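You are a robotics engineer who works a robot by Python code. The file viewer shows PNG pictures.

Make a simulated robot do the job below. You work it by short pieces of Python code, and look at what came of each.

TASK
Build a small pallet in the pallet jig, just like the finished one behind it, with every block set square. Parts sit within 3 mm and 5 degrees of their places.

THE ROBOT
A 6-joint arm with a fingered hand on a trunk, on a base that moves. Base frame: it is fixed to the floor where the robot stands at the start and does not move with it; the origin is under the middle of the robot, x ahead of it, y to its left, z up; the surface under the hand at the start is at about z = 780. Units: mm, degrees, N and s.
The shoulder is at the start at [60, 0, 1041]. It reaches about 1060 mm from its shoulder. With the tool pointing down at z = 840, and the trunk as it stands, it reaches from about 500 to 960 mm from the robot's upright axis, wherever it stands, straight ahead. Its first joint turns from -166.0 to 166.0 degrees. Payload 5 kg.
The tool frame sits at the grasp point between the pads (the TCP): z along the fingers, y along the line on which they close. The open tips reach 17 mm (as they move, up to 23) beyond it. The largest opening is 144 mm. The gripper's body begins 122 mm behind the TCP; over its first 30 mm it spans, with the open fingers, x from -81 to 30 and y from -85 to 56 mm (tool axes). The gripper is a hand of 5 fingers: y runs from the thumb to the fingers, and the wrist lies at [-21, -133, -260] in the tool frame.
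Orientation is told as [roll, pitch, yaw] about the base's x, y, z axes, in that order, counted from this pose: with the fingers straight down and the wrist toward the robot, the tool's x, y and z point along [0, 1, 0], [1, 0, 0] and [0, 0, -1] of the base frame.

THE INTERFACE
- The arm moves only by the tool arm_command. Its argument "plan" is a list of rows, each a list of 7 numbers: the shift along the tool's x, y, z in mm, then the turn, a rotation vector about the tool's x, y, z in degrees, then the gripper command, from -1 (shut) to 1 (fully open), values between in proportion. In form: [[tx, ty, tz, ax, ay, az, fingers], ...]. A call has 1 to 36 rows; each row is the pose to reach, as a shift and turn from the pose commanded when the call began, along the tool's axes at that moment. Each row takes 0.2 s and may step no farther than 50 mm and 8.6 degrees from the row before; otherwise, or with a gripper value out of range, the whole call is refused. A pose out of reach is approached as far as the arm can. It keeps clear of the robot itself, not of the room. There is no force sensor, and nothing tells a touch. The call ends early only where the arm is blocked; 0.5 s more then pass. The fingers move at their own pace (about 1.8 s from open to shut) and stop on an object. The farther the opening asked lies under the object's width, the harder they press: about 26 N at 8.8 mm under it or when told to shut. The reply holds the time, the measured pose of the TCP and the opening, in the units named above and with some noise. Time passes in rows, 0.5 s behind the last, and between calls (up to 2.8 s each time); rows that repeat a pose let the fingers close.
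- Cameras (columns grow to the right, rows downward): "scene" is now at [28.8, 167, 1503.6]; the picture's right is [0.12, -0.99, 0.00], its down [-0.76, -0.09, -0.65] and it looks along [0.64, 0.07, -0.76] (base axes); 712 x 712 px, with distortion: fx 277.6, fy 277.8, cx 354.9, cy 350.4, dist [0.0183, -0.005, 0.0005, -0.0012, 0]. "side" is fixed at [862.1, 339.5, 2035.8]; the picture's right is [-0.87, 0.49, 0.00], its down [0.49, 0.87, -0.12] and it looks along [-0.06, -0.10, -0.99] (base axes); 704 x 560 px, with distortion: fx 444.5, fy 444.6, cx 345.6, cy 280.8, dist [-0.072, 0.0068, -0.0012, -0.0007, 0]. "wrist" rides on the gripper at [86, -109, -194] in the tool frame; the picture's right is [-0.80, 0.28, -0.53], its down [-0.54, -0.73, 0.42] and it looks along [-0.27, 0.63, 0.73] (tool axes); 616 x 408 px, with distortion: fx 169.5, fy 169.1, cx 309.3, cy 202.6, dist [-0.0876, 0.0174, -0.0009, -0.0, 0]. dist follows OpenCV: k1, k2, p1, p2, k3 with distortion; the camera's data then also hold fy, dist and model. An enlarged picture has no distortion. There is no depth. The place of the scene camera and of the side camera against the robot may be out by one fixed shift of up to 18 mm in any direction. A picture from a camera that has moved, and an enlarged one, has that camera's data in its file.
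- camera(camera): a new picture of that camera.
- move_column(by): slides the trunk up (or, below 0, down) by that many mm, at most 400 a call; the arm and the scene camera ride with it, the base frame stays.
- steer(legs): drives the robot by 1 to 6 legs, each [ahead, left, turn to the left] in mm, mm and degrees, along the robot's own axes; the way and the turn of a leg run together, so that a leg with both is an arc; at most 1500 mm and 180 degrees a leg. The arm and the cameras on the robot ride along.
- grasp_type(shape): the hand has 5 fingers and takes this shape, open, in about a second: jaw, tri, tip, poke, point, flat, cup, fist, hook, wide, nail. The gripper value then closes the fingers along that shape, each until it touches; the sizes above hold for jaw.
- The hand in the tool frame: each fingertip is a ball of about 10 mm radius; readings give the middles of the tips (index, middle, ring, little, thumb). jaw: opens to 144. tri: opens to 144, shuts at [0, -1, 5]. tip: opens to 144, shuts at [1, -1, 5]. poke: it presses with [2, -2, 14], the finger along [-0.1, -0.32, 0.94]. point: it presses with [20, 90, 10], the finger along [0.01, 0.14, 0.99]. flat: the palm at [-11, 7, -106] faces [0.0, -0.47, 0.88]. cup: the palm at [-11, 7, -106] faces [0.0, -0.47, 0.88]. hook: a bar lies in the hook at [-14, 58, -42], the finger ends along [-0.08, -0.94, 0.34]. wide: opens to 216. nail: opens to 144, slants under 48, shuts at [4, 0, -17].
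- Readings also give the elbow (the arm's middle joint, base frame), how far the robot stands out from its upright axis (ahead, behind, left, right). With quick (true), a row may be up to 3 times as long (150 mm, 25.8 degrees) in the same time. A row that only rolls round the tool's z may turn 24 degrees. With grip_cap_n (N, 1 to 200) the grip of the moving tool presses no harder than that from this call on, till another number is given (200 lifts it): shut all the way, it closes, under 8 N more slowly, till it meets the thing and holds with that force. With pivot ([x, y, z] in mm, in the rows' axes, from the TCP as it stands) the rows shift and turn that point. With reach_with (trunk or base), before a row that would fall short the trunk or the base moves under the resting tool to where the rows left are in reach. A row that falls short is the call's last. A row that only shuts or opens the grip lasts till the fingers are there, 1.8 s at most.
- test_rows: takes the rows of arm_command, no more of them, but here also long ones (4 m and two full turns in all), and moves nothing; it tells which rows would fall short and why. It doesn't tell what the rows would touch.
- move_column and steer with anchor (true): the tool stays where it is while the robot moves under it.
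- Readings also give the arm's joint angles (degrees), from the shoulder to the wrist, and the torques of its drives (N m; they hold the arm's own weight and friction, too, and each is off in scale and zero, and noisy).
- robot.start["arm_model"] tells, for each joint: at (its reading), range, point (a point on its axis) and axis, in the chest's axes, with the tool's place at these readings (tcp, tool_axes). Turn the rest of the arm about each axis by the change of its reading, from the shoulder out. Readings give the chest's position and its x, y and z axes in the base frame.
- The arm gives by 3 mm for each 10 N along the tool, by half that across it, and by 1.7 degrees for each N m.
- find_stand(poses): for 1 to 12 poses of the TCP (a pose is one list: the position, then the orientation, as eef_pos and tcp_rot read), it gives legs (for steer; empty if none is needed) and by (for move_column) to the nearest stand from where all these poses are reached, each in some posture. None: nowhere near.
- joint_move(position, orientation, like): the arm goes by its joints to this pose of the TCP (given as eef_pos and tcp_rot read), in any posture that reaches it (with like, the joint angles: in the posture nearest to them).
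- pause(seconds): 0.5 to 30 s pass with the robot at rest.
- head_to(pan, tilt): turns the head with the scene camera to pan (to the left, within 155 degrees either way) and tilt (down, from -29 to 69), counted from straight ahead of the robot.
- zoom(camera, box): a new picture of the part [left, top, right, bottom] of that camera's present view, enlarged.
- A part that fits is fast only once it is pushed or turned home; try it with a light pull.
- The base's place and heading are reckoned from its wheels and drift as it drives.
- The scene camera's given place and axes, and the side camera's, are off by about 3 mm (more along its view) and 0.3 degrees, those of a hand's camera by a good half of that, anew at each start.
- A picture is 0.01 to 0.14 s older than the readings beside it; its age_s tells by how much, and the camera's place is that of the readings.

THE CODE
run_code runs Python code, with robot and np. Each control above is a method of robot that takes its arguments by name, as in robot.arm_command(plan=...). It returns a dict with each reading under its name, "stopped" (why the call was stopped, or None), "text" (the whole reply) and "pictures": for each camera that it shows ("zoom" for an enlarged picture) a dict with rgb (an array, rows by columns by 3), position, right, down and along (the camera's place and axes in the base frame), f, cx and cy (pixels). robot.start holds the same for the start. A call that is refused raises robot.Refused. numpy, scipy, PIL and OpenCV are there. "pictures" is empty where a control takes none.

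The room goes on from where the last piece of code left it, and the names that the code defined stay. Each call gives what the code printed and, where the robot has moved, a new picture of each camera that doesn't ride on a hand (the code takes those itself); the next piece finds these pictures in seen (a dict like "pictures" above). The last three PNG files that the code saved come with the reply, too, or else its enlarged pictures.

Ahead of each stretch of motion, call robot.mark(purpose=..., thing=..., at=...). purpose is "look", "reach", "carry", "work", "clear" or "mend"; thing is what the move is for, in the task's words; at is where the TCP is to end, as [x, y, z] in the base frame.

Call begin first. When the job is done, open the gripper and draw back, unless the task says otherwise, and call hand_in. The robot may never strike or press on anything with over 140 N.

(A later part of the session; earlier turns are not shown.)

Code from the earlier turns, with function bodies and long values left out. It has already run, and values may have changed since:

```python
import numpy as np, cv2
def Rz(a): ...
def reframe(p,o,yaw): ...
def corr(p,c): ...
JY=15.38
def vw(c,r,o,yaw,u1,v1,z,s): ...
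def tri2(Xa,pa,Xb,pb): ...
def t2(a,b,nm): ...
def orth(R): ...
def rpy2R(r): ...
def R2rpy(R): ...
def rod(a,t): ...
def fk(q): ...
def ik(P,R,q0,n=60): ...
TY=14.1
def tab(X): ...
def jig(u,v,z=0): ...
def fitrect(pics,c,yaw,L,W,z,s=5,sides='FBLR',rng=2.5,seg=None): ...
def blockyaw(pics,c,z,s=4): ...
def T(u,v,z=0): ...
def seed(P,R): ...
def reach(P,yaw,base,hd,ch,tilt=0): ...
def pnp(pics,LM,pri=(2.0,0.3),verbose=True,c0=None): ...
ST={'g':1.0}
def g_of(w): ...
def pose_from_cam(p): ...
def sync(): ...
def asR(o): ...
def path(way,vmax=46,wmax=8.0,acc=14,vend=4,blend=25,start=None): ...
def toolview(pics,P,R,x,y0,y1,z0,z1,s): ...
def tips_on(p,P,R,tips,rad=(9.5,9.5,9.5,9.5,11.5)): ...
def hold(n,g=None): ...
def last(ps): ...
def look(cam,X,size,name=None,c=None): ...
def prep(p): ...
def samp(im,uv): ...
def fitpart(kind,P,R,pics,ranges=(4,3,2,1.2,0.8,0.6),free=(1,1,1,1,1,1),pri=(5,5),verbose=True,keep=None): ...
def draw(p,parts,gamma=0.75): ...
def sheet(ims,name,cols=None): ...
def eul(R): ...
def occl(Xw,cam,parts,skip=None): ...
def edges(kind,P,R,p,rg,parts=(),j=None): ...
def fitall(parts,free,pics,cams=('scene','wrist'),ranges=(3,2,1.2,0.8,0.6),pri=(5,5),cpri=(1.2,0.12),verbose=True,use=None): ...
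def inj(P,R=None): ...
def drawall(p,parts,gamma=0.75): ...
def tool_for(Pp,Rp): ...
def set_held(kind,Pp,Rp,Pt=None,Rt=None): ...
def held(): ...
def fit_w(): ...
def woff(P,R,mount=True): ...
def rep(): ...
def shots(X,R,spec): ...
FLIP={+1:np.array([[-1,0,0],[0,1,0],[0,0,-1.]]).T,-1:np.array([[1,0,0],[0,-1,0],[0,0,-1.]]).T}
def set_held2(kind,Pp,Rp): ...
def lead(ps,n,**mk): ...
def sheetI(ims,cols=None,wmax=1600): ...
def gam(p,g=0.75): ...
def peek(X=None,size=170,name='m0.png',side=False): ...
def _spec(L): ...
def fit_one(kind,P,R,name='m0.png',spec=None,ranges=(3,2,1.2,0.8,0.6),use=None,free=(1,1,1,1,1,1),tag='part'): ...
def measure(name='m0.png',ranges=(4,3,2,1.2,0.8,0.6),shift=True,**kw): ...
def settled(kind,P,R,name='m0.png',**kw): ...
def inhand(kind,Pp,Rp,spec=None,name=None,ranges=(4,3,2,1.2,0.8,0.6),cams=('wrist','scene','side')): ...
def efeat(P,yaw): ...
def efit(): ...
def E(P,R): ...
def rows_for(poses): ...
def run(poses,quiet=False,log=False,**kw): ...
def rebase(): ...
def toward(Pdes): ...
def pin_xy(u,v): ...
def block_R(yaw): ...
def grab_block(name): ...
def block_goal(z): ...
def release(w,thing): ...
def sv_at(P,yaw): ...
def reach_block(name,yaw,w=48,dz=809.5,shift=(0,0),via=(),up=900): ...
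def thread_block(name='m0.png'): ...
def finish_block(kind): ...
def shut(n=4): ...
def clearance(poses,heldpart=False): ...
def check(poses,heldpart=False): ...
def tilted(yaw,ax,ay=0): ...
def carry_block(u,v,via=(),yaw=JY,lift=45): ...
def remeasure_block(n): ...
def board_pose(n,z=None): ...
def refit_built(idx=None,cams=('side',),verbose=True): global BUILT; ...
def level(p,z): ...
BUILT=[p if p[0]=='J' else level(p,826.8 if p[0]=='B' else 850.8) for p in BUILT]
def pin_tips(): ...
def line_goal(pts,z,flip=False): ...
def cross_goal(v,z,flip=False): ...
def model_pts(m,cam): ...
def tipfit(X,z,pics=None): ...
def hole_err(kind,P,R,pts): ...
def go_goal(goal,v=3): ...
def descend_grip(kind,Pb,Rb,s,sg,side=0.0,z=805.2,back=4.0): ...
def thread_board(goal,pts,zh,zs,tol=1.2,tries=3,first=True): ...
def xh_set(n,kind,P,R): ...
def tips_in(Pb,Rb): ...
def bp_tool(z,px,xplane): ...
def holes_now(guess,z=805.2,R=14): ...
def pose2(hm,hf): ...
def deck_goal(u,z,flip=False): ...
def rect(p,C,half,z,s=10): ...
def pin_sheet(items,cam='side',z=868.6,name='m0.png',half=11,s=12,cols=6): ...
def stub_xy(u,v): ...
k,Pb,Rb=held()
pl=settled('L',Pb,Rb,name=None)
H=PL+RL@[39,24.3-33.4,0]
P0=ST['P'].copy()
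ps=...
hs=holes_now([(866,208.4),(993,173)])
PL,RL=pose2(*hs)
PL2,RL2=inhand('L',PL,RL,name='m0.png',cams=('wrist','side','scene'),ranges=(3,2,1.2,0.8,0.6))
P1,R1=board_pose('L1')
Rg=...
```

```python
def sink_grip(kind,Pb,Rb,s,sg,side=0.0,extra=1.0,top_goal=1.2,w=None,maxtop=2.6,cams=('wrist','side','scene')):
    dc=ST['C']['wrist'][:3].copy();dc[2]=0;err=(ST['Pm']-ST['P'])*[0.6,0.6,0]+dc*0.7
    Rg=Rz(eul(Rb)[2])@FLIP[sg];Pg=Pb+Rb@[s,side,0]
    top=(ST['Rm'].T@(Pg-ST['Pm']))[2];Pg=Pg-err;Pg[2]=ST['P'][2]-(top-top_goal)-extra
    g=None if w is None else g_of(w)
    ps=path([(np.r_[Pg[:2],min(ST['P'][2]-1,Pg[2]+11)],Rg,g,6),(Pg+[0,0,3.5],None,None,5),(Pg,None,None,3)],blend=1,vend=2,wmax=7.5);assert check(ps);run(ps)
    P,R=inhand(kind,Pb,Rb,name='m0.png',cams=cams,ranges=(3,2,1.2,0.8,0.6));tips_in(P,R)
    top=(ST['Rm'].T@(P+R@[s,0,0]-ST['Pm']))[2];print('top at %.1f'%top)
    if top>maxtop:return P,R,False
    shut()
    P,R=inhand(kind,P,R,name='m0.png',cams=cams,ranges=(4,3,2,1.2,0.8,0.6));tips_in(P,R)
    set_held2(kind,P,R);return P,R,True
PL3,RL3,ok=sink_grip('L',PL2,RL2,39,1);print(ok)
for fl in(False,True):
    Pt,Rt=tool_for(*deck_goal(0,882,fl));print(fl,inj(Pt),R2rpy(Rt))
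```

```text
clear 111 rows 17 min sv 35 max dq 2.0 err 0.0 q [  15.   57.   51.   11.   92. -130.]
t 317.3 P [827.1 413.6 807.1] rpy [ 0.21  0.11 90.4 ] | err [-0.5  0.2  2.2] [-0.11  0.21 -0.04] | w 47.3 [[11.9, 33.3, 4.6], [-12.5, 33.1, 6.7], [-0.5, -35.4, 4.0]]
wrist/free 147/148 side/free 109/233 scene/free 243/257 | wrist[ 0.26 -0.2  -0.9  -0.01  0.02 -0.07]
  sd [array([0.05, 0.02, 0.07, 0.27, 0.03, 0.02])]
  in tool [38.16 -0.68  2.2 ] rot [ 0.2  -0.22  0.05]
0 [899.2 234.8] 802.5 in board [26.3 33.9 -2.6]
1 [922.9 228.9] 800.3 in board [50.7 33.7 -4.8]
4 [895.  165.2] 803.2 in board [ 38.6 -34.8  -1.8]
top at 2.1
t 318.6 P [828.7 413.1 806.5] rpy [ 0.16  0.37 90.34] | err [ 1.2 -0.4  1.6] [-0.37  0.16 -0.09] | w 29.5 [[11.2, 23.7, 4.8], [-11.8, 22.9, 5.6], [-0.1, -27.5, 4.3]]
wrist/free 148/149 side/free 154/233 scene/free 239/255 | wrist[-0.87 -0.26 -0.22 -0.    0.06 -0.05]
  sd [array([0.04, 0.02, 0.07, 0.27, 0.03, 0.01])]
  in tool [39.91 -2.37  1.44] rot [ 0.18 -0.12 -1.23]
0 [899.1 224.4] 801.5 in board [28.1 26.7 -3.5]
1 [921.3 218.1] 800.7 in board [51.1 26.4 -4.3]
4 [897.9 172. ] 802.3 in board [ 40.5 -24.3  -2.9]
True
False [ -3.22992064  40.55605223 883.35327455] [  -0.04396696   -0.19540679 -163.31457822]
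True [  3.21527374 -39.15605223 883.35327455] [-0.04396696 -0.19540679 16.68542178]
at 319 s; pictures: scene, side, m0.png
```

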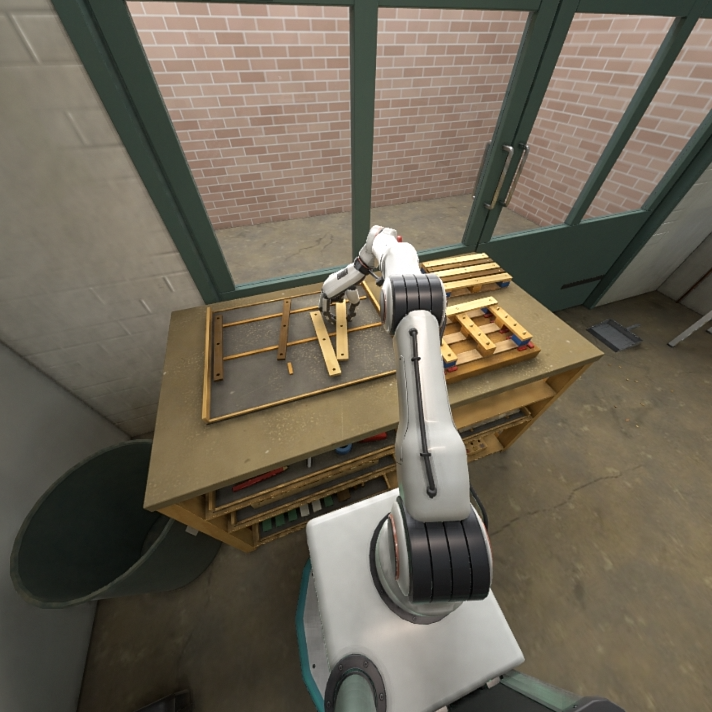

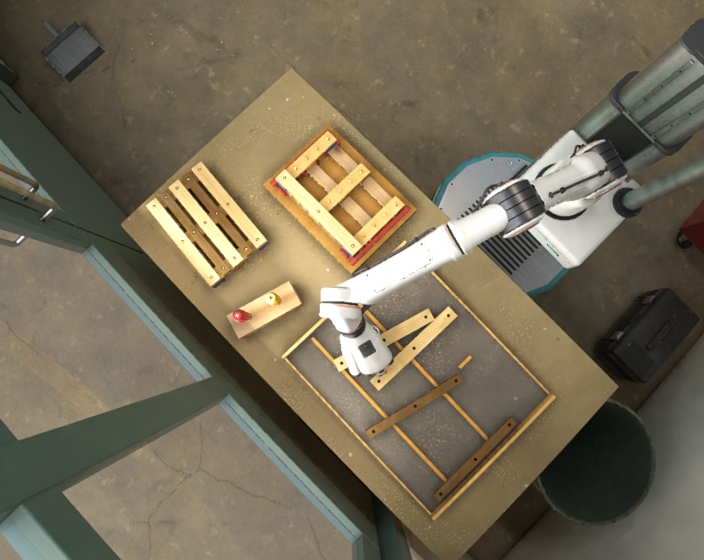

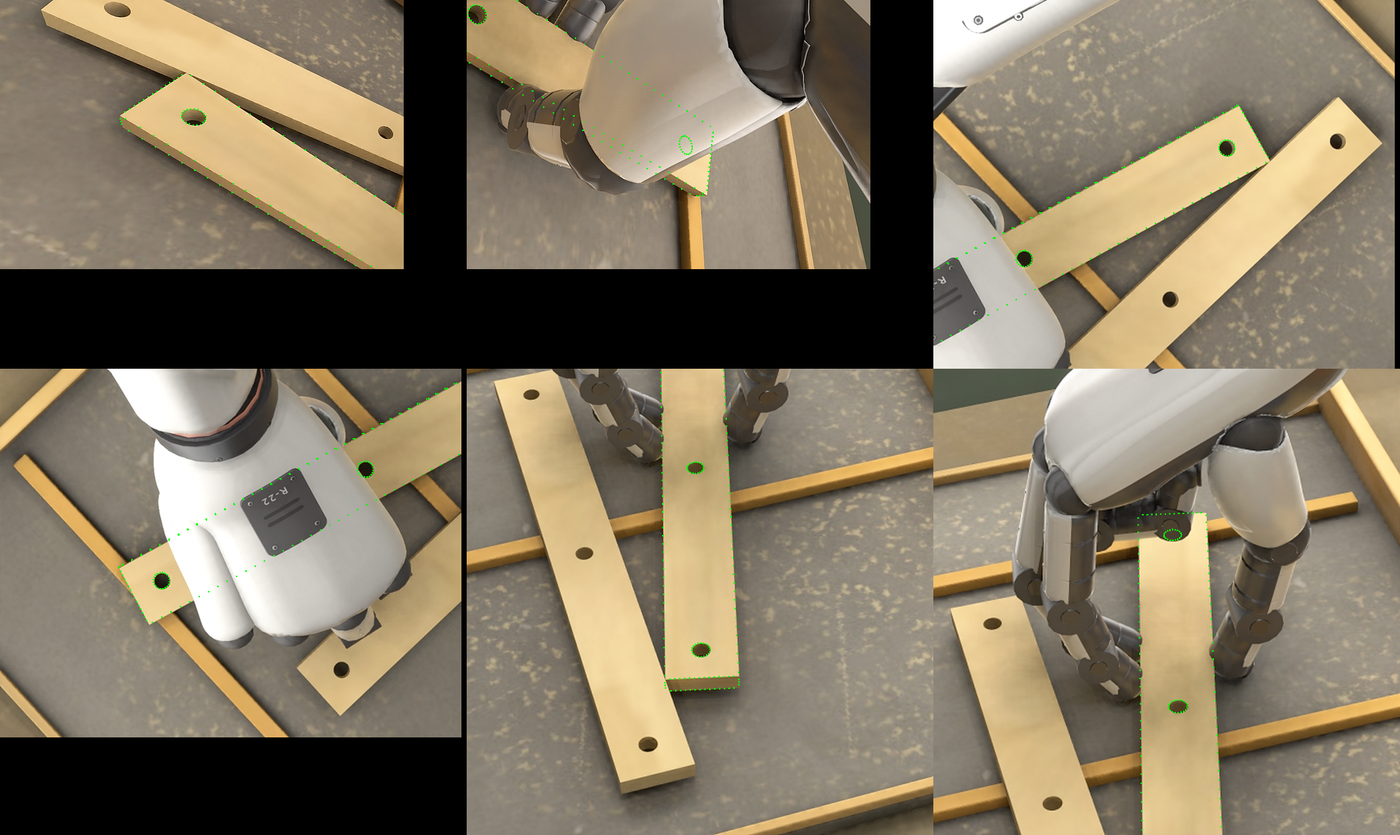

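```python
robot.mark(purpose='carry',thing='second light deck board',at=list(map(float,tool_for(*deck_goal(0,869.3,True))[0])))
Pt,Rt=tool_for(*deck_goal(0,882,True))
P0=ST['P'].copy()
ps=path([(P0+T(0,-1.5,7),Rz(0.7)@ST['R'],None,4),(P0+T(-5,-4,45),None,None,14),(T(790,70,908),45,None),(Pt+Rz(JY)@[0,25,24],Rt,None),(Pt+[0,0,12],Rt,None,12),(Pt,Rt,None,5)],vmax=38,wmax=7,acc=10,blend=14,vend=2)
assert check(ps,True);run(ps,log=True)
Pb,Rb=measure();pts=[pin_xy(0,v) for v in(-132,0,132)];hole_err('L',Pb,Rb,pts);tips_in(Pb,Rb)
```

```text
clear 63 rows 26 min sv 63 max dq 7.3 err 0.0 q [ 54.  31.  83.  25.  60. -96.]
t 324.9 P [713.3 -36.9 884.7] rpy [-0.29 -0.16 16.37] | err [ 0.6 -1.1  1.3] [-0.24 -0.04 -0.31] | w 28.9 [[11.2, 23.7, 4.8], [-13.5, 23.3, 4.8], [-0.1, -27.5, 4.3]]
scene/fix 947/1102 scene/free 263/282 side/free 184/199 wrist/fix 240/270 wrist/free 149/152 | scene[-0.54 -0.52  0.36  0.08 -0.03  0.02] wrist[-0.27  1.1  -2.09  0.12  0.01  0.07]
  sd [array([0.03, 0.03, 0.04, 0.15, 0.02, 0.02])]
   held in jig [  1.36  -0.12 881.13] [  0.13  -0.95 -90.18]
   holes - pins [[1.0, -1.0, 874.3], [1.4, -1.0, 872.1], [1.8, -1.0, 869.9]]
0 [ 706.1 -197.4] 879.9 in board [28.6 25.8 -1.8]
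1 [ 706.6 -222.1] 880.0 in board [53.3 25.9 -2.1]
4 [ 655.3 -210.7] 880.3 in board [ 41.  -25.2  -1.4]
at 325 s; pictures: scene, side, m0.png
```

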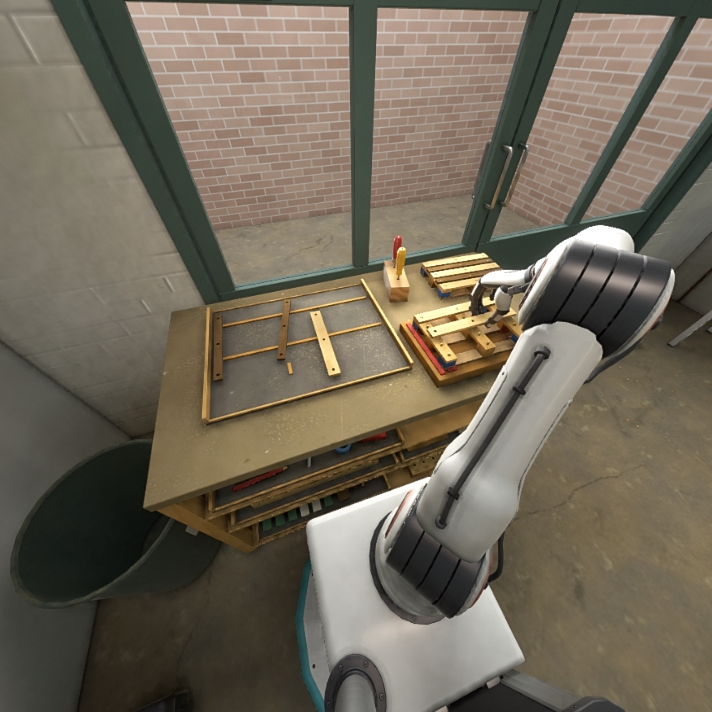

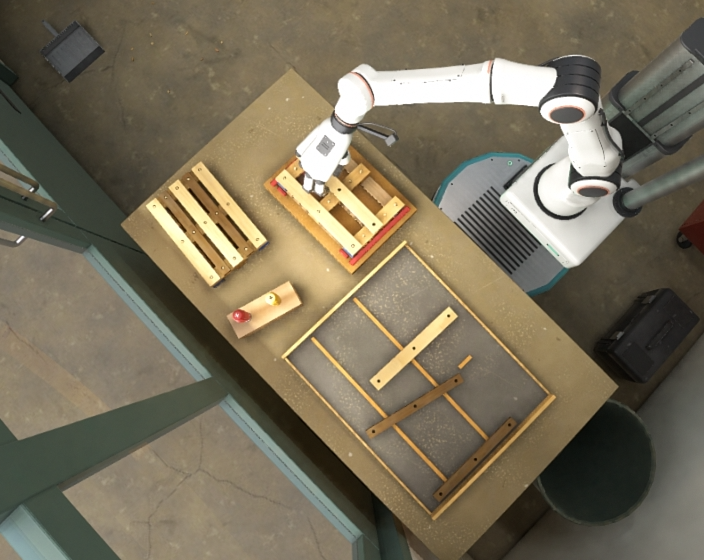

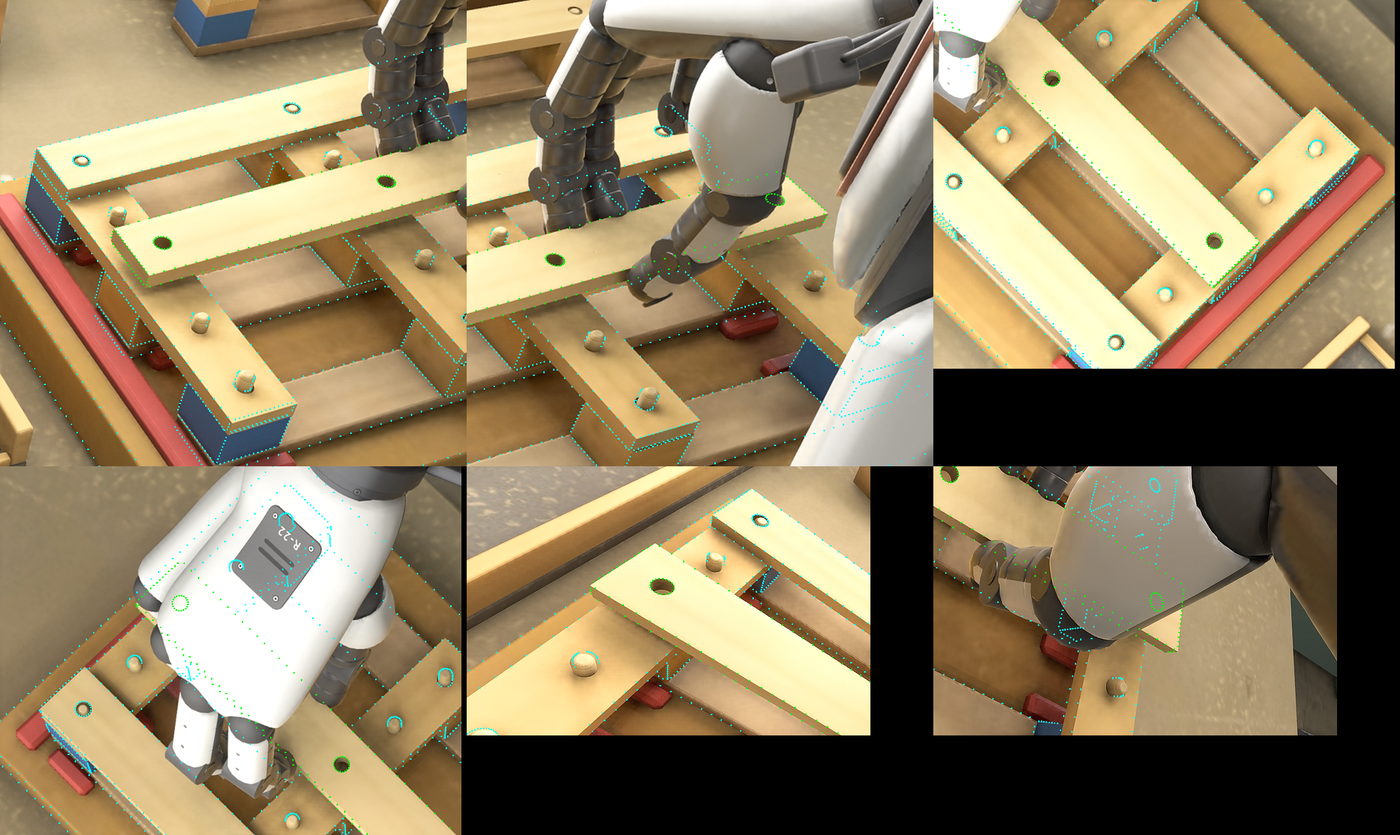

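```python
go_goal(deck_goal(0,879.5,True))
ok=thread_board(lambda z:deck_goal(0,z,True),pts,879.3,869.5,tol=1.2);print(ok)
```

```text
t 325.6 P [712.6 -34.3 881. ] rpy [ 1.11 -0.08 16.43] | err [ 1.3  1.  -0.1] [ 0.2   0.07 -0.42] | w 28.9 [[11.2, 23.7, 4.8], [-13.5, 23.3, 4.8], [-0.1, -27.5, 4.3]]
scene/fix 966/1109 scene/free 281/291 side/free 174/204 wrist/fix 246/271 wrist/free 144/150 | scene[-0.6  -0.61  0.34  0.08 -0.04  0.02] wrist[-1.22  0.04 -1.22 -0.06  0.08  0.03]
  sd [array([0.04, 0.03, 0.04, 0.15, 0.02, 0.02])]
   held in jig [ -0.34   1.1  879.24] [ -0.13   0.29 -90.16]
   holes - pins [[-0.7, 0.5, 869.6], [-0.4, 0.4, 870.2], [-0.0, 0.4, 870.9]]
t 326.9 P [712.6 -35.1 871.9] rpy [ 0.7   0.19 16.82] | err [0.8 0.5 0.3] [-0.04  0.41 -0.18] | w 28.4 [[11.4, 23.8, 4.8], [-13.7, 22.7, 5.4], [0.1, -24.4, 4.0]]
scene/fix 989/1130 scene/free 261/288 side/free 182/205 wrist/fix 251/270 wrist/free 147/155 | scene[ 0.02 -0.62  0.    0.05  0.    0.03] wrist[-0.56 -0.05 -1.32 -0.03  0.02  0.09]
  sd [array([0.04, 0.03, 0.04, 0.15, 0.02, 0.02])]
   held in jig [  0.56   0.38 869.84] [ -0.84  -0.32 -89.87]
   holes - pins [[0.8, -0.4, 861.6], [0.4, -0.4, 860.8], [0.1, -0.4, 860.1]]
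True
at 327 s; pictures: scene, side, m0.png
```

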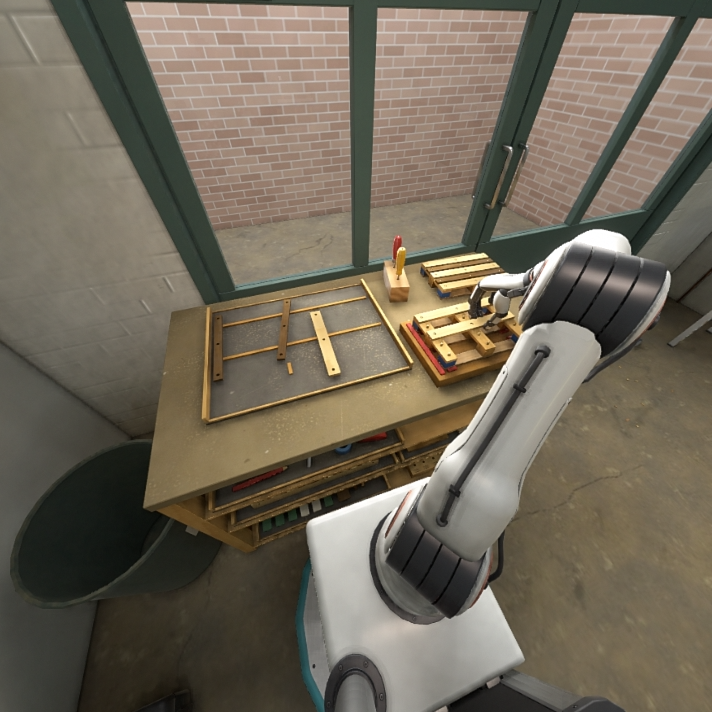

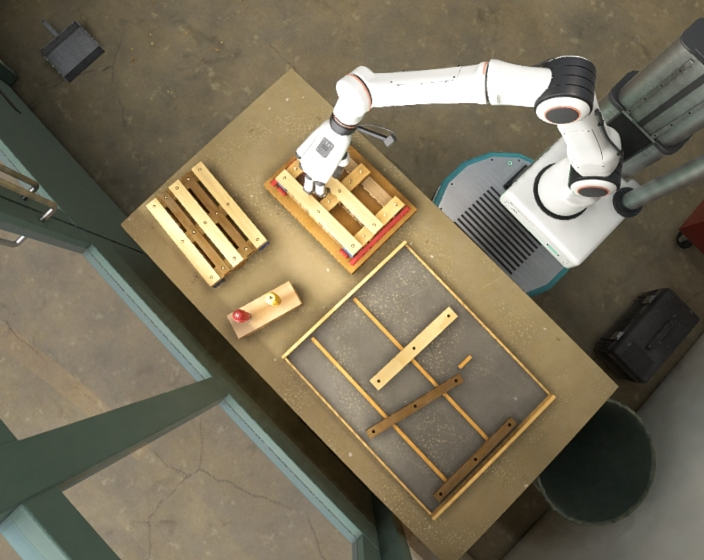

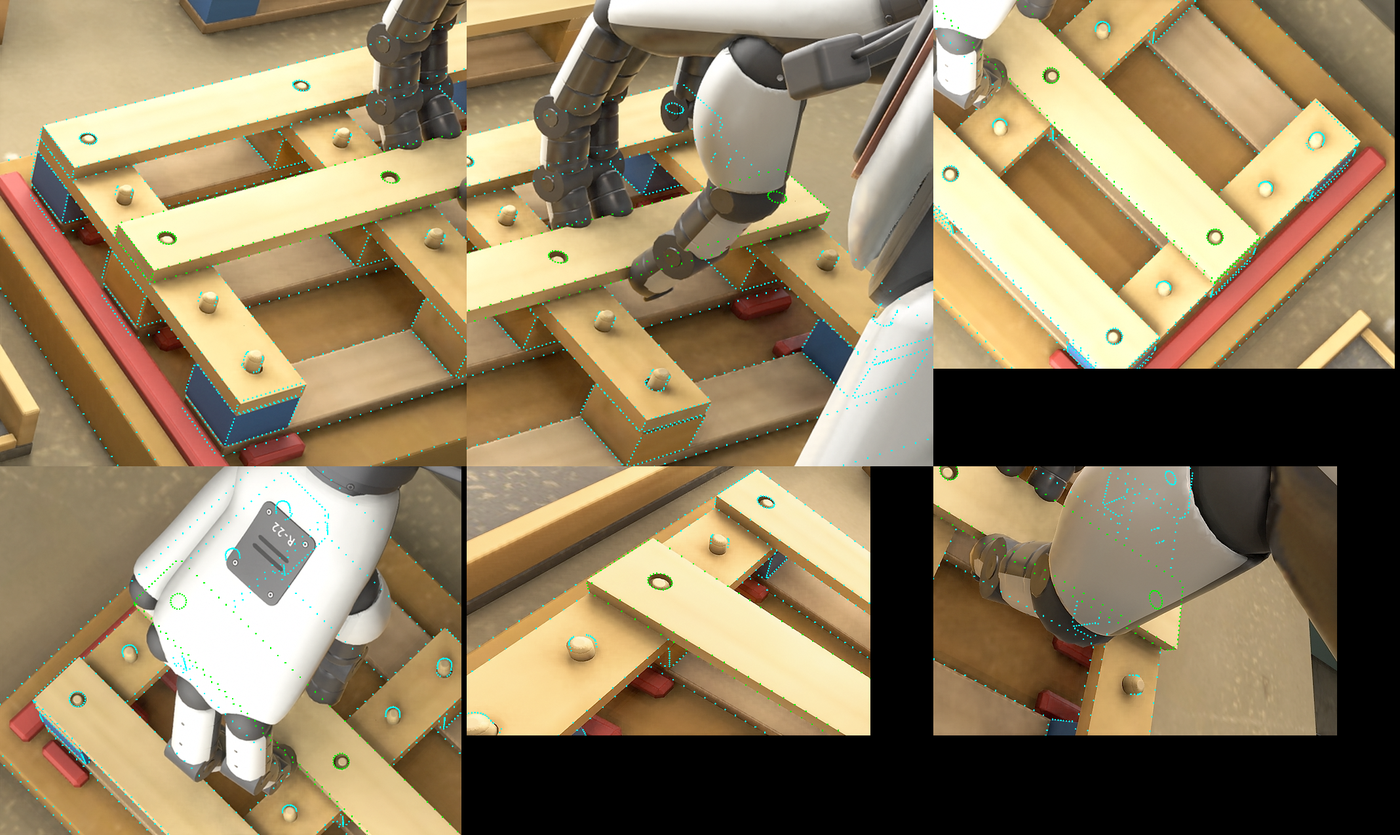

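```python
release(46,'second light deck board')
k,Pb,Rb=held()
pl=settled('L',Pb,Rb,name='m1.png');q,e=inj(*pl[1:])
seated=abs(q[2]-868.8)<0.9 and abs(e[1])<0.4;print('seated',seated)
if seated:
    BUILT.append(level(pl,868.8))
    PL,RL=board_pose('L1');print(tab(PL),eul(RL))
    hs=holes_now([(689,280),(821,279),(953,277)])
```

```text
t 328.5 P [712.4 -35.  872.3] rpy [ 0.74  0.14 16.81] | err [0.6 0.6 0.6] [ 0.02  0.38 -0.19] | w 48.2 [[11.4, 34.9, 5.3], [-11.7, 33.8, 5.7], [0.2, -35.1, 4.4]]
scene/fix 937/1143 scene/free 275/286 side/free 204/218 wrist/fix 242/269 wrist/free 141/146 | scene[-0.01 -0.67 -0.12  0.06 -0.01  0.02] wrist[-0.55 -0.15 -1.31 -0.02  0.04  0.09]
  sd [array([0.03, 0.02, 0.04, 0.14, 0.02, 0.02])]
   placed in jig [  0.36   0.76 868.52] [ -0.07   0.09 -89.74]
seated True
L1 moved [[-0.0, -1.7], [0.0, 0.6], [nan, nan]]
[820.74526375 277.46117806] [ 0.          0.00842793 13.76163709]
  hole [689.1 281.6] rms 0.47
  hole [820.9 279.1] rms 0.39
  hole [952.7 276.7] rms 0.05
at 329 s; pictures: scene, side, m1.png
```

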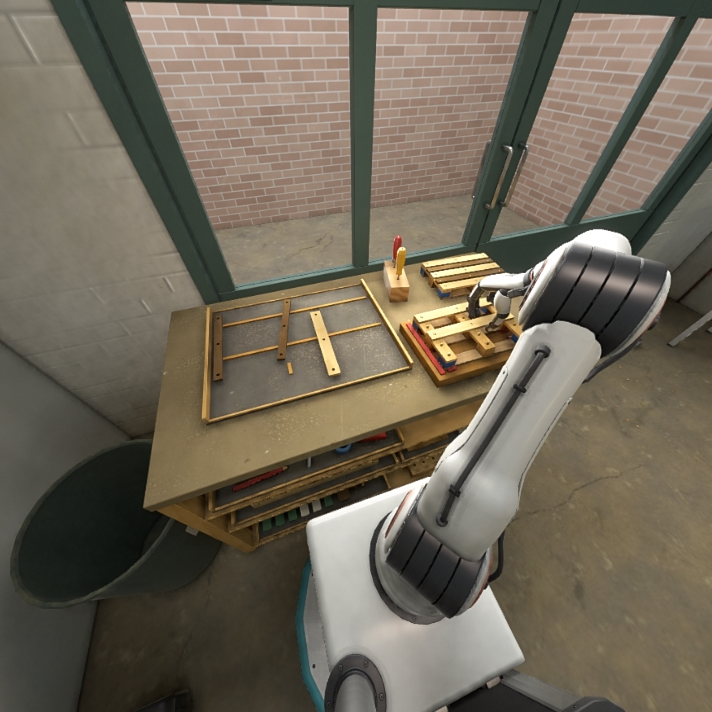

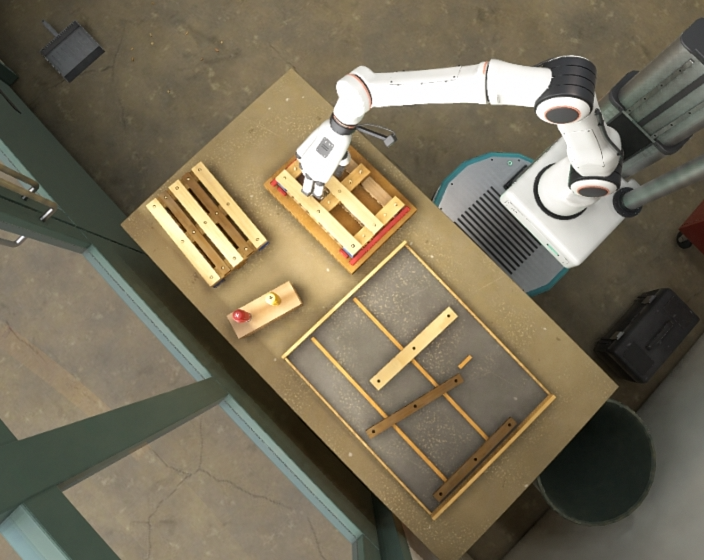

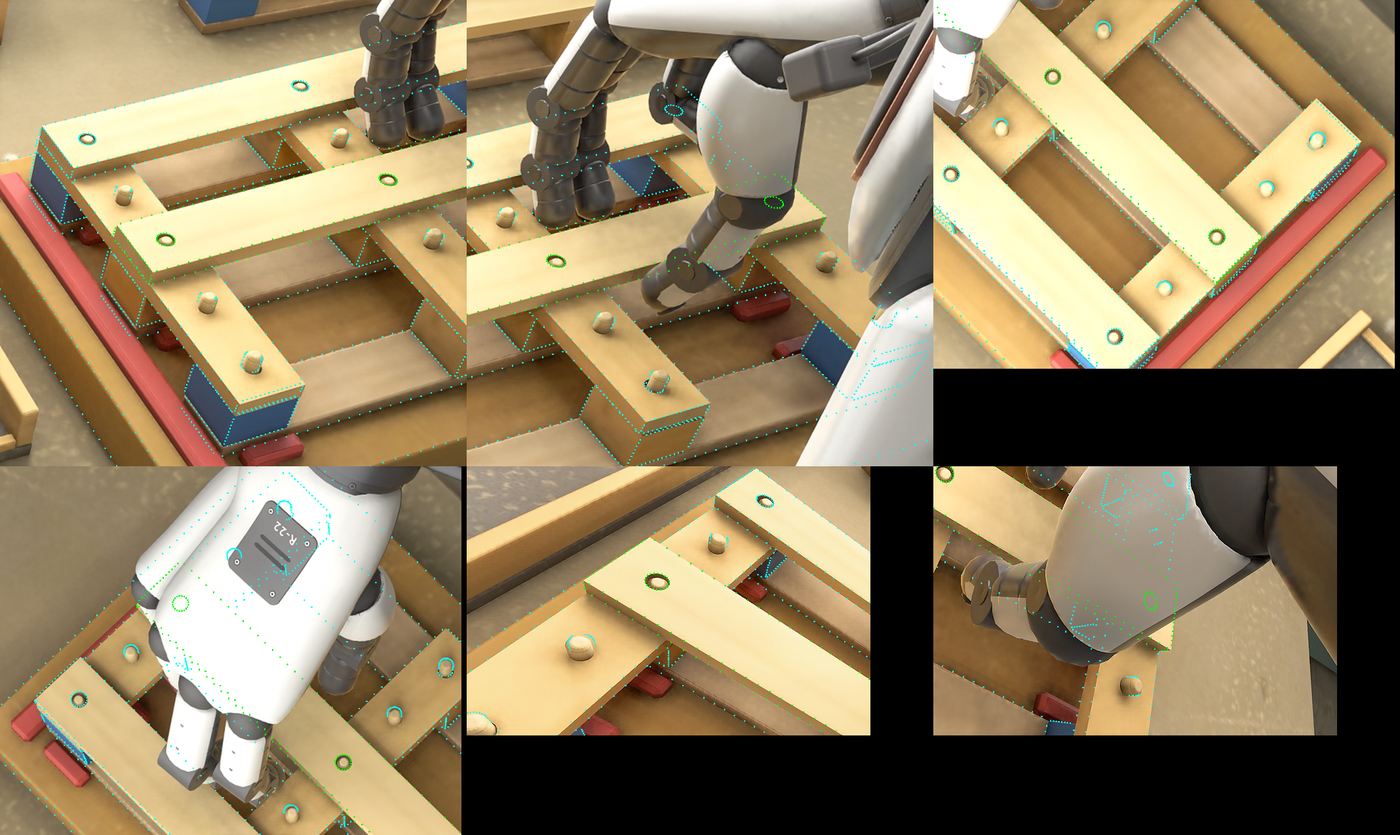

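```python
PL,RL=pose2(hs[1],hs[2]);print(tab(PL),eul(RL))
Rg=RL@FLIP[1];H=PL+RL@[-39,0,0];H[2]=826
P0=ST['P'].copy()
ps=path([(np.r_[P0[:2],905],None,None,22),(T(740,60,910),55,None),(H+T(0,-10,40),Rg,None),(H,Rg,None,12)],vmax=42,wmax=7.5,acc=12,blend=20,vend=3)
assert check(ps)
robot.mark(purpose='reach',thing='third light deck board',at=list(map(float,H+[0,0,-20])))
run(ps,log=True)
PL2,RL2=inhand('L',PL,RL,name='m0.png',cams=('wrist','side','scene'),ranges=(3,2,1.2,0.8,0.6));print(tab(PL2),PL2[2],eul(RL2),ST['C']['wrist']);tips_in(PL2,RL2)
if abs(PL2[2]-805)<1.5 and np.linalg.norm(PL2[:2]-PL[:2])<2:
    PL3,RL3,ok=sink_grip('L',PL2,RL2,-39,1);print(ok)
    for fl in(False,True):
        Pt,Rt=tool_for(*deck_goal(-82,882,fl));print(fl,inj(Pt),R2rpy(Rt))
```

```text
[820.89741291 279.11441685] [ 0.          0.         13.03928521]
clear 181 rows 20 min sv 97 max dq 4.5 err 0.0 q [  10.   36.   85.   14.   84. -141.]
t 333.8 P [691.4 461.6 824.9] rpy [  0.     0.15 102.89] | err [ 1.2 -0.3 -1.1] [-0.15 -0.03 -0.15] | w 47.1 [[12.2, 32.7, 5.7], [-11.7, 33.8, 5.7], [0.2, -35.1, 4.4]]
wrist/free 177/179 side/free 106/177 scene/free 203/239 | wrist[-0.27  0.51  0.12  0.02  0.01  0.05]
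  sd [array([0.06, 0.03, 0.1 , 0.25, 0.04, 0.02])]
  in tool [-37.74   0.59  19.67] rot [ 0.23 -0.01  0.14]
[820.72565332 278.9586844 ] 805.239272596722 [ 0.08090069 -0.00417314 13.02701831] [-0.27171186  0.51477673  0.11869125  0.01664644  0.01426811  0.04597371]
0 [771.5 312.2] 819.1 in board [-49.9  32.3  13.9]
1 [795.4 312.7] 819.1 in board [-26.   33.3  13.8]
4 [782.  244.1] 820.6 in board [-38.  -35.5  15.4]
clear 231 rows 5 min sv 105 max dq 0.6 err 0.0 q [  10.   37.   86.   16.   83. -142.]
t 335.1 P [689.4 461.3 806.3] rpy [  0.02   0.2  102.86] | err [-0.2 -0.2 -0.1] [-0.2  -0.03 -0.17] | w 47.1 [[12.2, 32.7, 5.7], [-12.2, 32.8, 6.1], [0.2, -35.1, 4.4]]
wrist/free 173/173 side/free 119/179 scene/free 190/218 | wrist[ 0.24  0.59  0.06  0.02 -0.    0.04]
  sd [array([0.06, 0.03, 0.1 , 0.24, 0.04, 0.02])]
  in tool [-39.68   0.43   1.01] rot [0.23 0.01 0.17]
0 [769.6 312.4] 800.5 in board [-51.8  32.4  -4.8]
1 [794. 312.] 800.1 in board [-27.4  32.4  -5.2]
4 [780.1 244.4] 802.0 in board [-40.  -35.4  -3.3]
top at 1.0
t 336.6 P [689.4 461.3 806. ] rpy [  0.03   0.23 102.85] | err [-0.2 -0.2 -0.4] [-0.23 -0.02 -0.17] | w 28.9 [[11.8, 23.1, 6.2], [-12.7, 24.2, 6.4], [-0.7, -27.0, 4.0]]
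wrist/free 169/172 side/free 137/174 scene/free 219/240 | wrist[ 0.28  0.58 -0.14  0.01  0.02  0.  ]
  sd [array([0.05, 0.03, 0.09, 0.23, 0.04, 0.02])]
  in tool [-39.97  -0.9    0.78] rot [-0.27  0.06  1.57]
0 [769.7 302.8] 799.7 in board [-51.1  25.4  -5.4]
1 [794.2 303.3] 799.5 in board [-26.6  25.9  -5.5]
4 [781.1 252.4] 802.1 in board [-40.  -25.   -3.4]
True
False [-83.94049819 -39.22948216 882.74570417] [  -0.08747434   -0.5022598  -165.95818679]
True [-80.04093553  40.62948216 882.74570417] [-0.08747434 -0.5022598  14.04181321]
at 337 s; pictures: scene, side, m0.png
```

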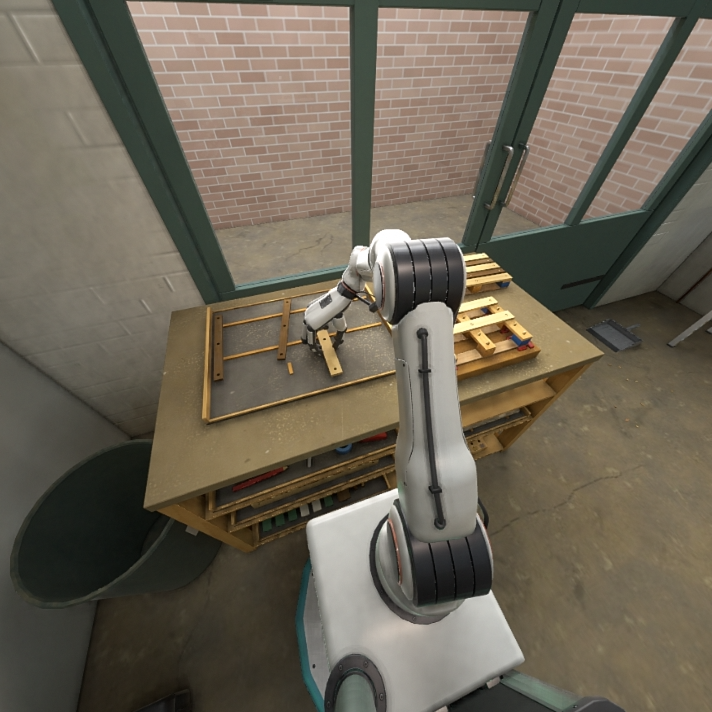

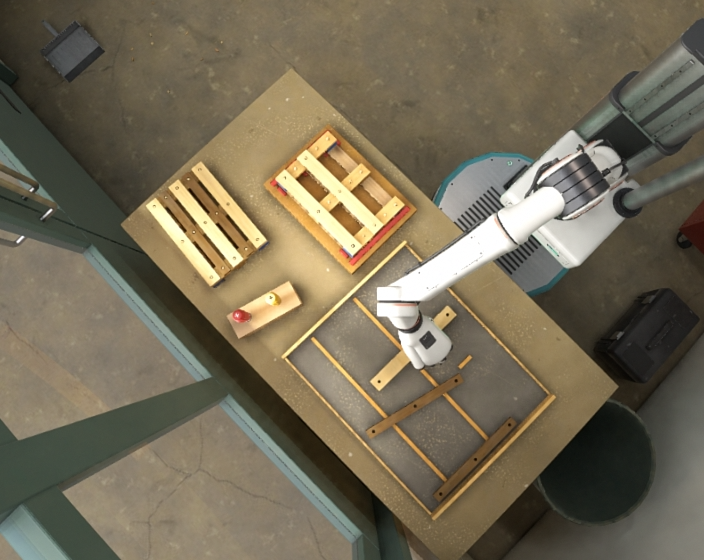

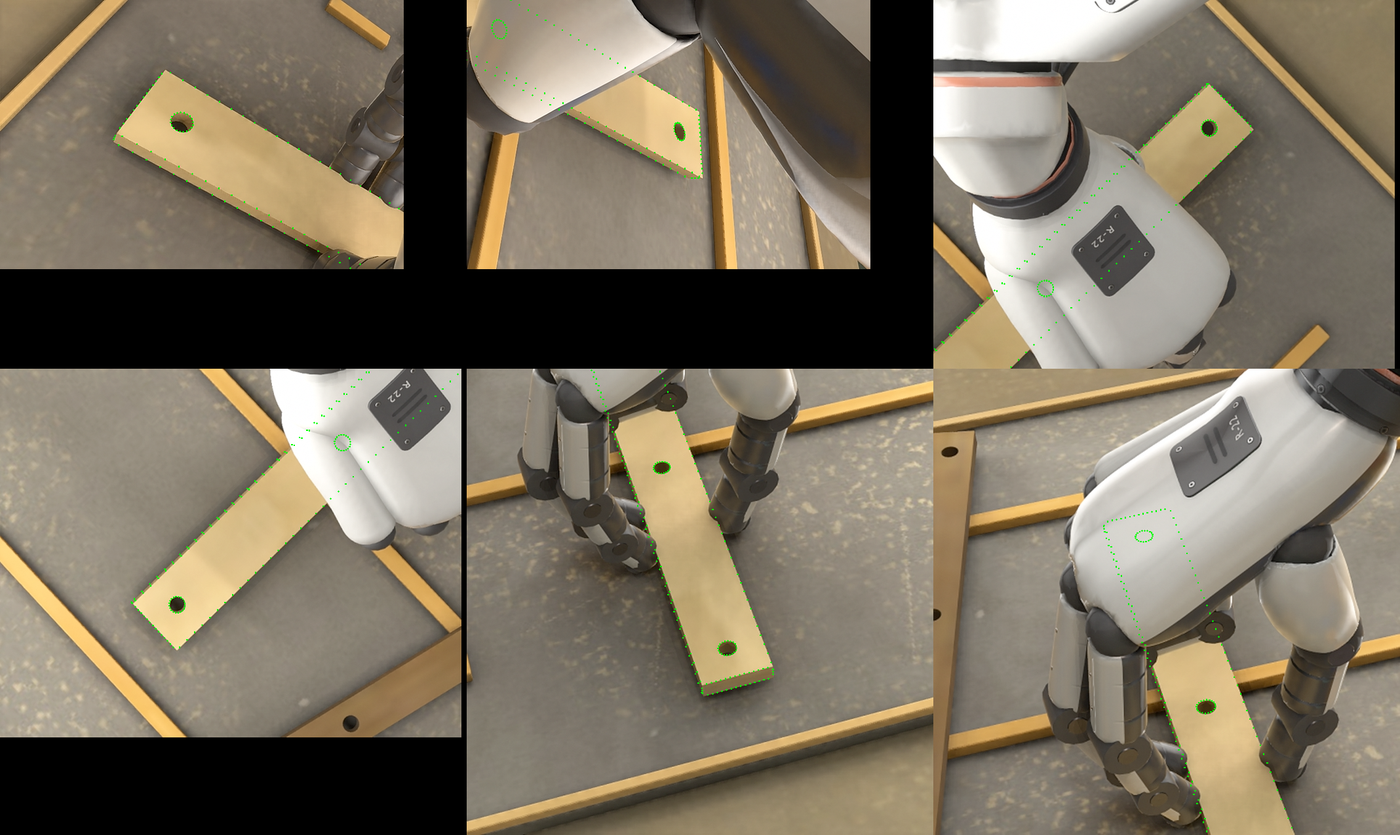

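```python
robot.mark(purpose='carry',thing='third light deck board',at=list(map(float,tool_for(*deck_goal(-82,869.3,True))[0])))
Pt,Rt=tool_for(*deck_goal(-82,883,True))
P0=ST['P'].copy()
ps=path([(P0+[0,0,7],None,None,4),(P0+T(-3,-3,50),None,None,14),(T(700,130,908),55,None),(Pt+Rz(JY)@[0,25,24],Rt,None),(Pt+[0,0,12],Rt,None,12),(Pt,Rt,None,5)],vmax=38,wmax=7,acc=10,blend=14,vend=2)
assert check(ps,True);run(ps,log=True)
Pb,Rb=measure();pts=[pin_xy(-82,v) for v in(-132,0,132)];hole_err('L',Pb,Rb,pts);tips_in(Pb,Rb)
```

```text
clear 100 rows 26 min sv 101 max dq 4.2 err 0.0 q [  57.   14.  109.   33.   53. -102.]
t 342.9 P [612.1  19.1 885. ] rpy [-0.06 -0.6  13.81] | err [0.9 0.  1.2] [ 0.05 -0.09 -0.23] | w 28.8 [[11.2, 22.5, 6.1], [-12.7, 24.2, 6.4], [-0.7, -27.0, 4.0]]
scene/fix 755/921 scene/free 198/212 side/free 170/204 wrist/fix 306/337 wrist/free 177/179 | scene[-0.08 -0.29  0.59  0.07  0.   -0.01] wrist[-0.32  0.12 -1.67 -0.    0.05  0.09]
  sd [array([0.04, 0.03, 0.05, 0.17, 0.02, 0.01])]
   held in jig [-82.05   0.67 881.54] [  0.16   0.98 -90.37]
   holes - pins [[-1.0, 0.1, 870.3], [-0.0, 0.1, 872.5], [1.0, 0.1, 874.8]]
0 [ 620.9 -119.5] 879.1 in board [-50.4  25.4  -3.4]
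1 [ 622.5 -143.4] 878.8 in board [-26.5  26.6  -3.2]
4 [ 571.4 -131.1] 880.7 in board [-39.6 -24.3  -1.5]
at 343 s; pictures: scene, side, m0.png
```

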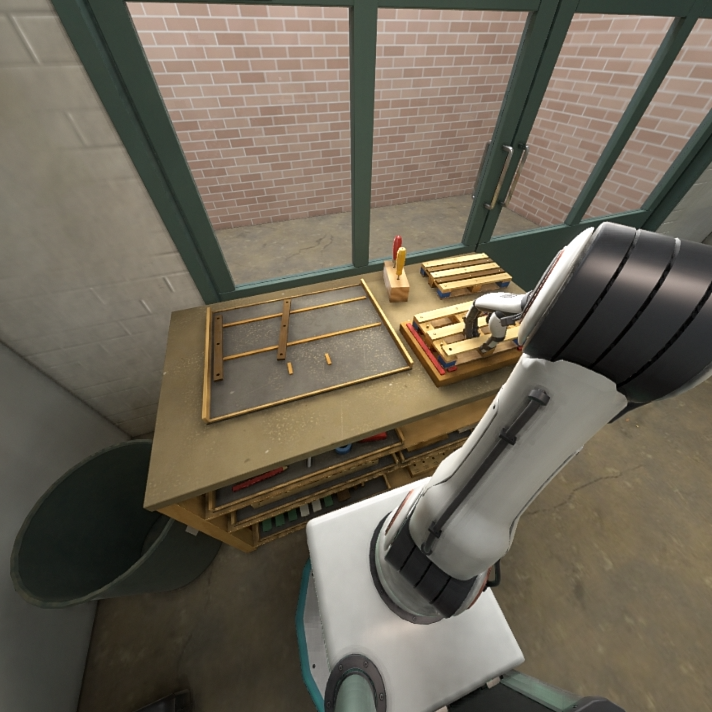

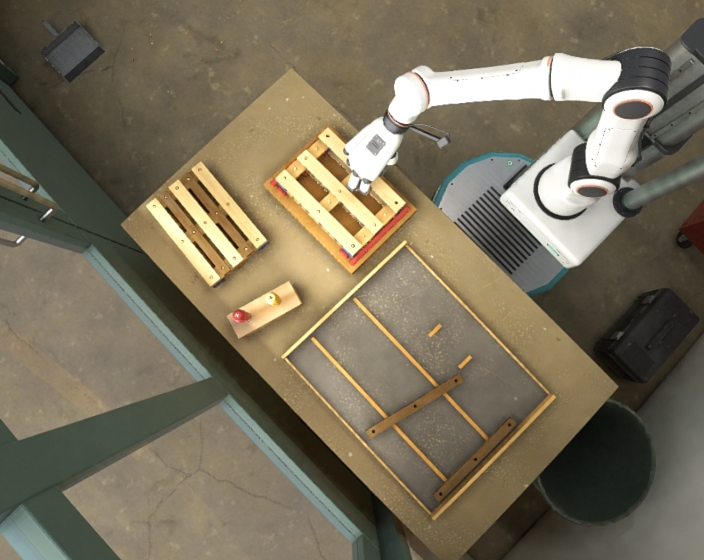

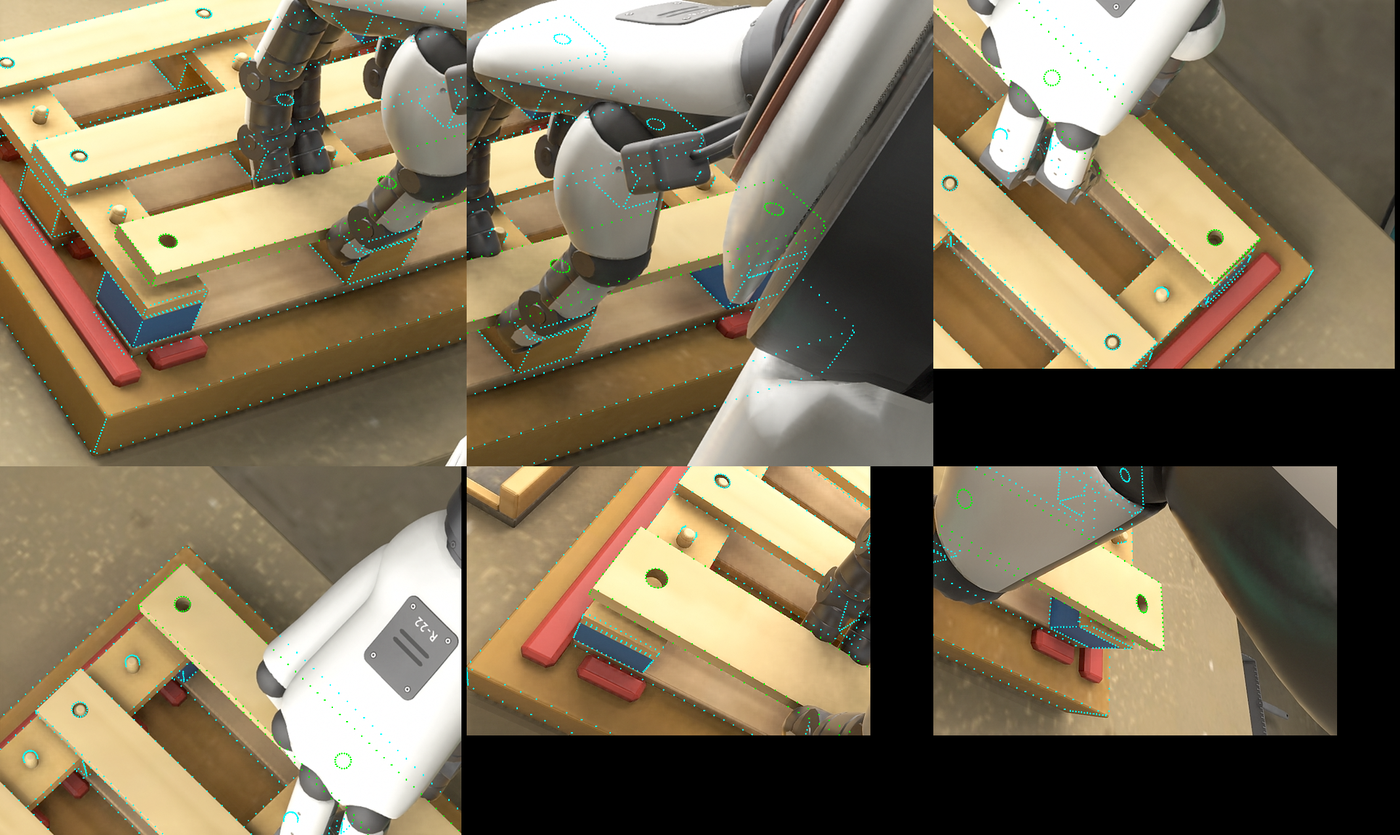

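```python
go_goal(deck_goal(-82,879.5,True))
ok=thread_board(lambda z:deck_goal(-82,z,True),pts,879.3,869.4,tol=1.2);print(ok)
```

```text
t 343.9 P [611.8  19.1 881. ] rpy [-0.75 -0.17 14.35] | err [ 0.8  0.  -0.1] [ 0.26  0.27 -0.13] | w 28.8 [[11.2, 22.5, 6.1], [-12.7, 24.2, 6.4], [-0.7, -27.0, 4.0]]
scene/fix 756/914 scene/free 207/214 side/free 164/196 wrist/fix 302/323 wrist/free 174/177 | scene[ 0.07 -0.43  0.3   0.07 -0.01 -0.01] wrist[-0.11 -0.29 -0.86  0.03  0.03  0.02]
  sd [array([0.04, 0.03, 0.05, 0.17, 0.02, 0.01])]
   held in jig [-81.95   0.22 878.95] [ -0.21   0.35 -89.85]
   holes - pins [[0.2, -0.4, 869.1], [0.0, -0.4, 870.0], [-0.2, -0.4, 870.8]]
t 345.0 P [612.   20.5 870.7] rpy [-1.42 -0.42 14.44] | err [ 1.1  0.9 -0.6] [-0.04  0.15  0.04] | w 28.8 [[11.2, 22.5, 6.1], [-12.7, 24.2, 6.4], [-1.4, -26.8, 3.8]]
scene/fix 652/799 scene/free 201/211 side/free 164/208 wrist/fix 282/303 wrist/free 178/180 | scene[-0.11  0.48  0.25 -0.    0.   -0.01] wrist[-0.6  -0.89 -0.13  0.1   0.04 -0.09]
  sd [array([0.04, 0.03, 0.05, 0.18, 0.02, 0.01])]
   held in jig [-81.98   0.92 869.77] [ -0.06  -0.49 -89.76]
   holes - pins [[0.4, 0.1, 861.9], [0.0, 0.1, 860.8], [-0.4, 0.1, 859.7]]
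True
at 345 s; pictures: scene, side, m0.png
```

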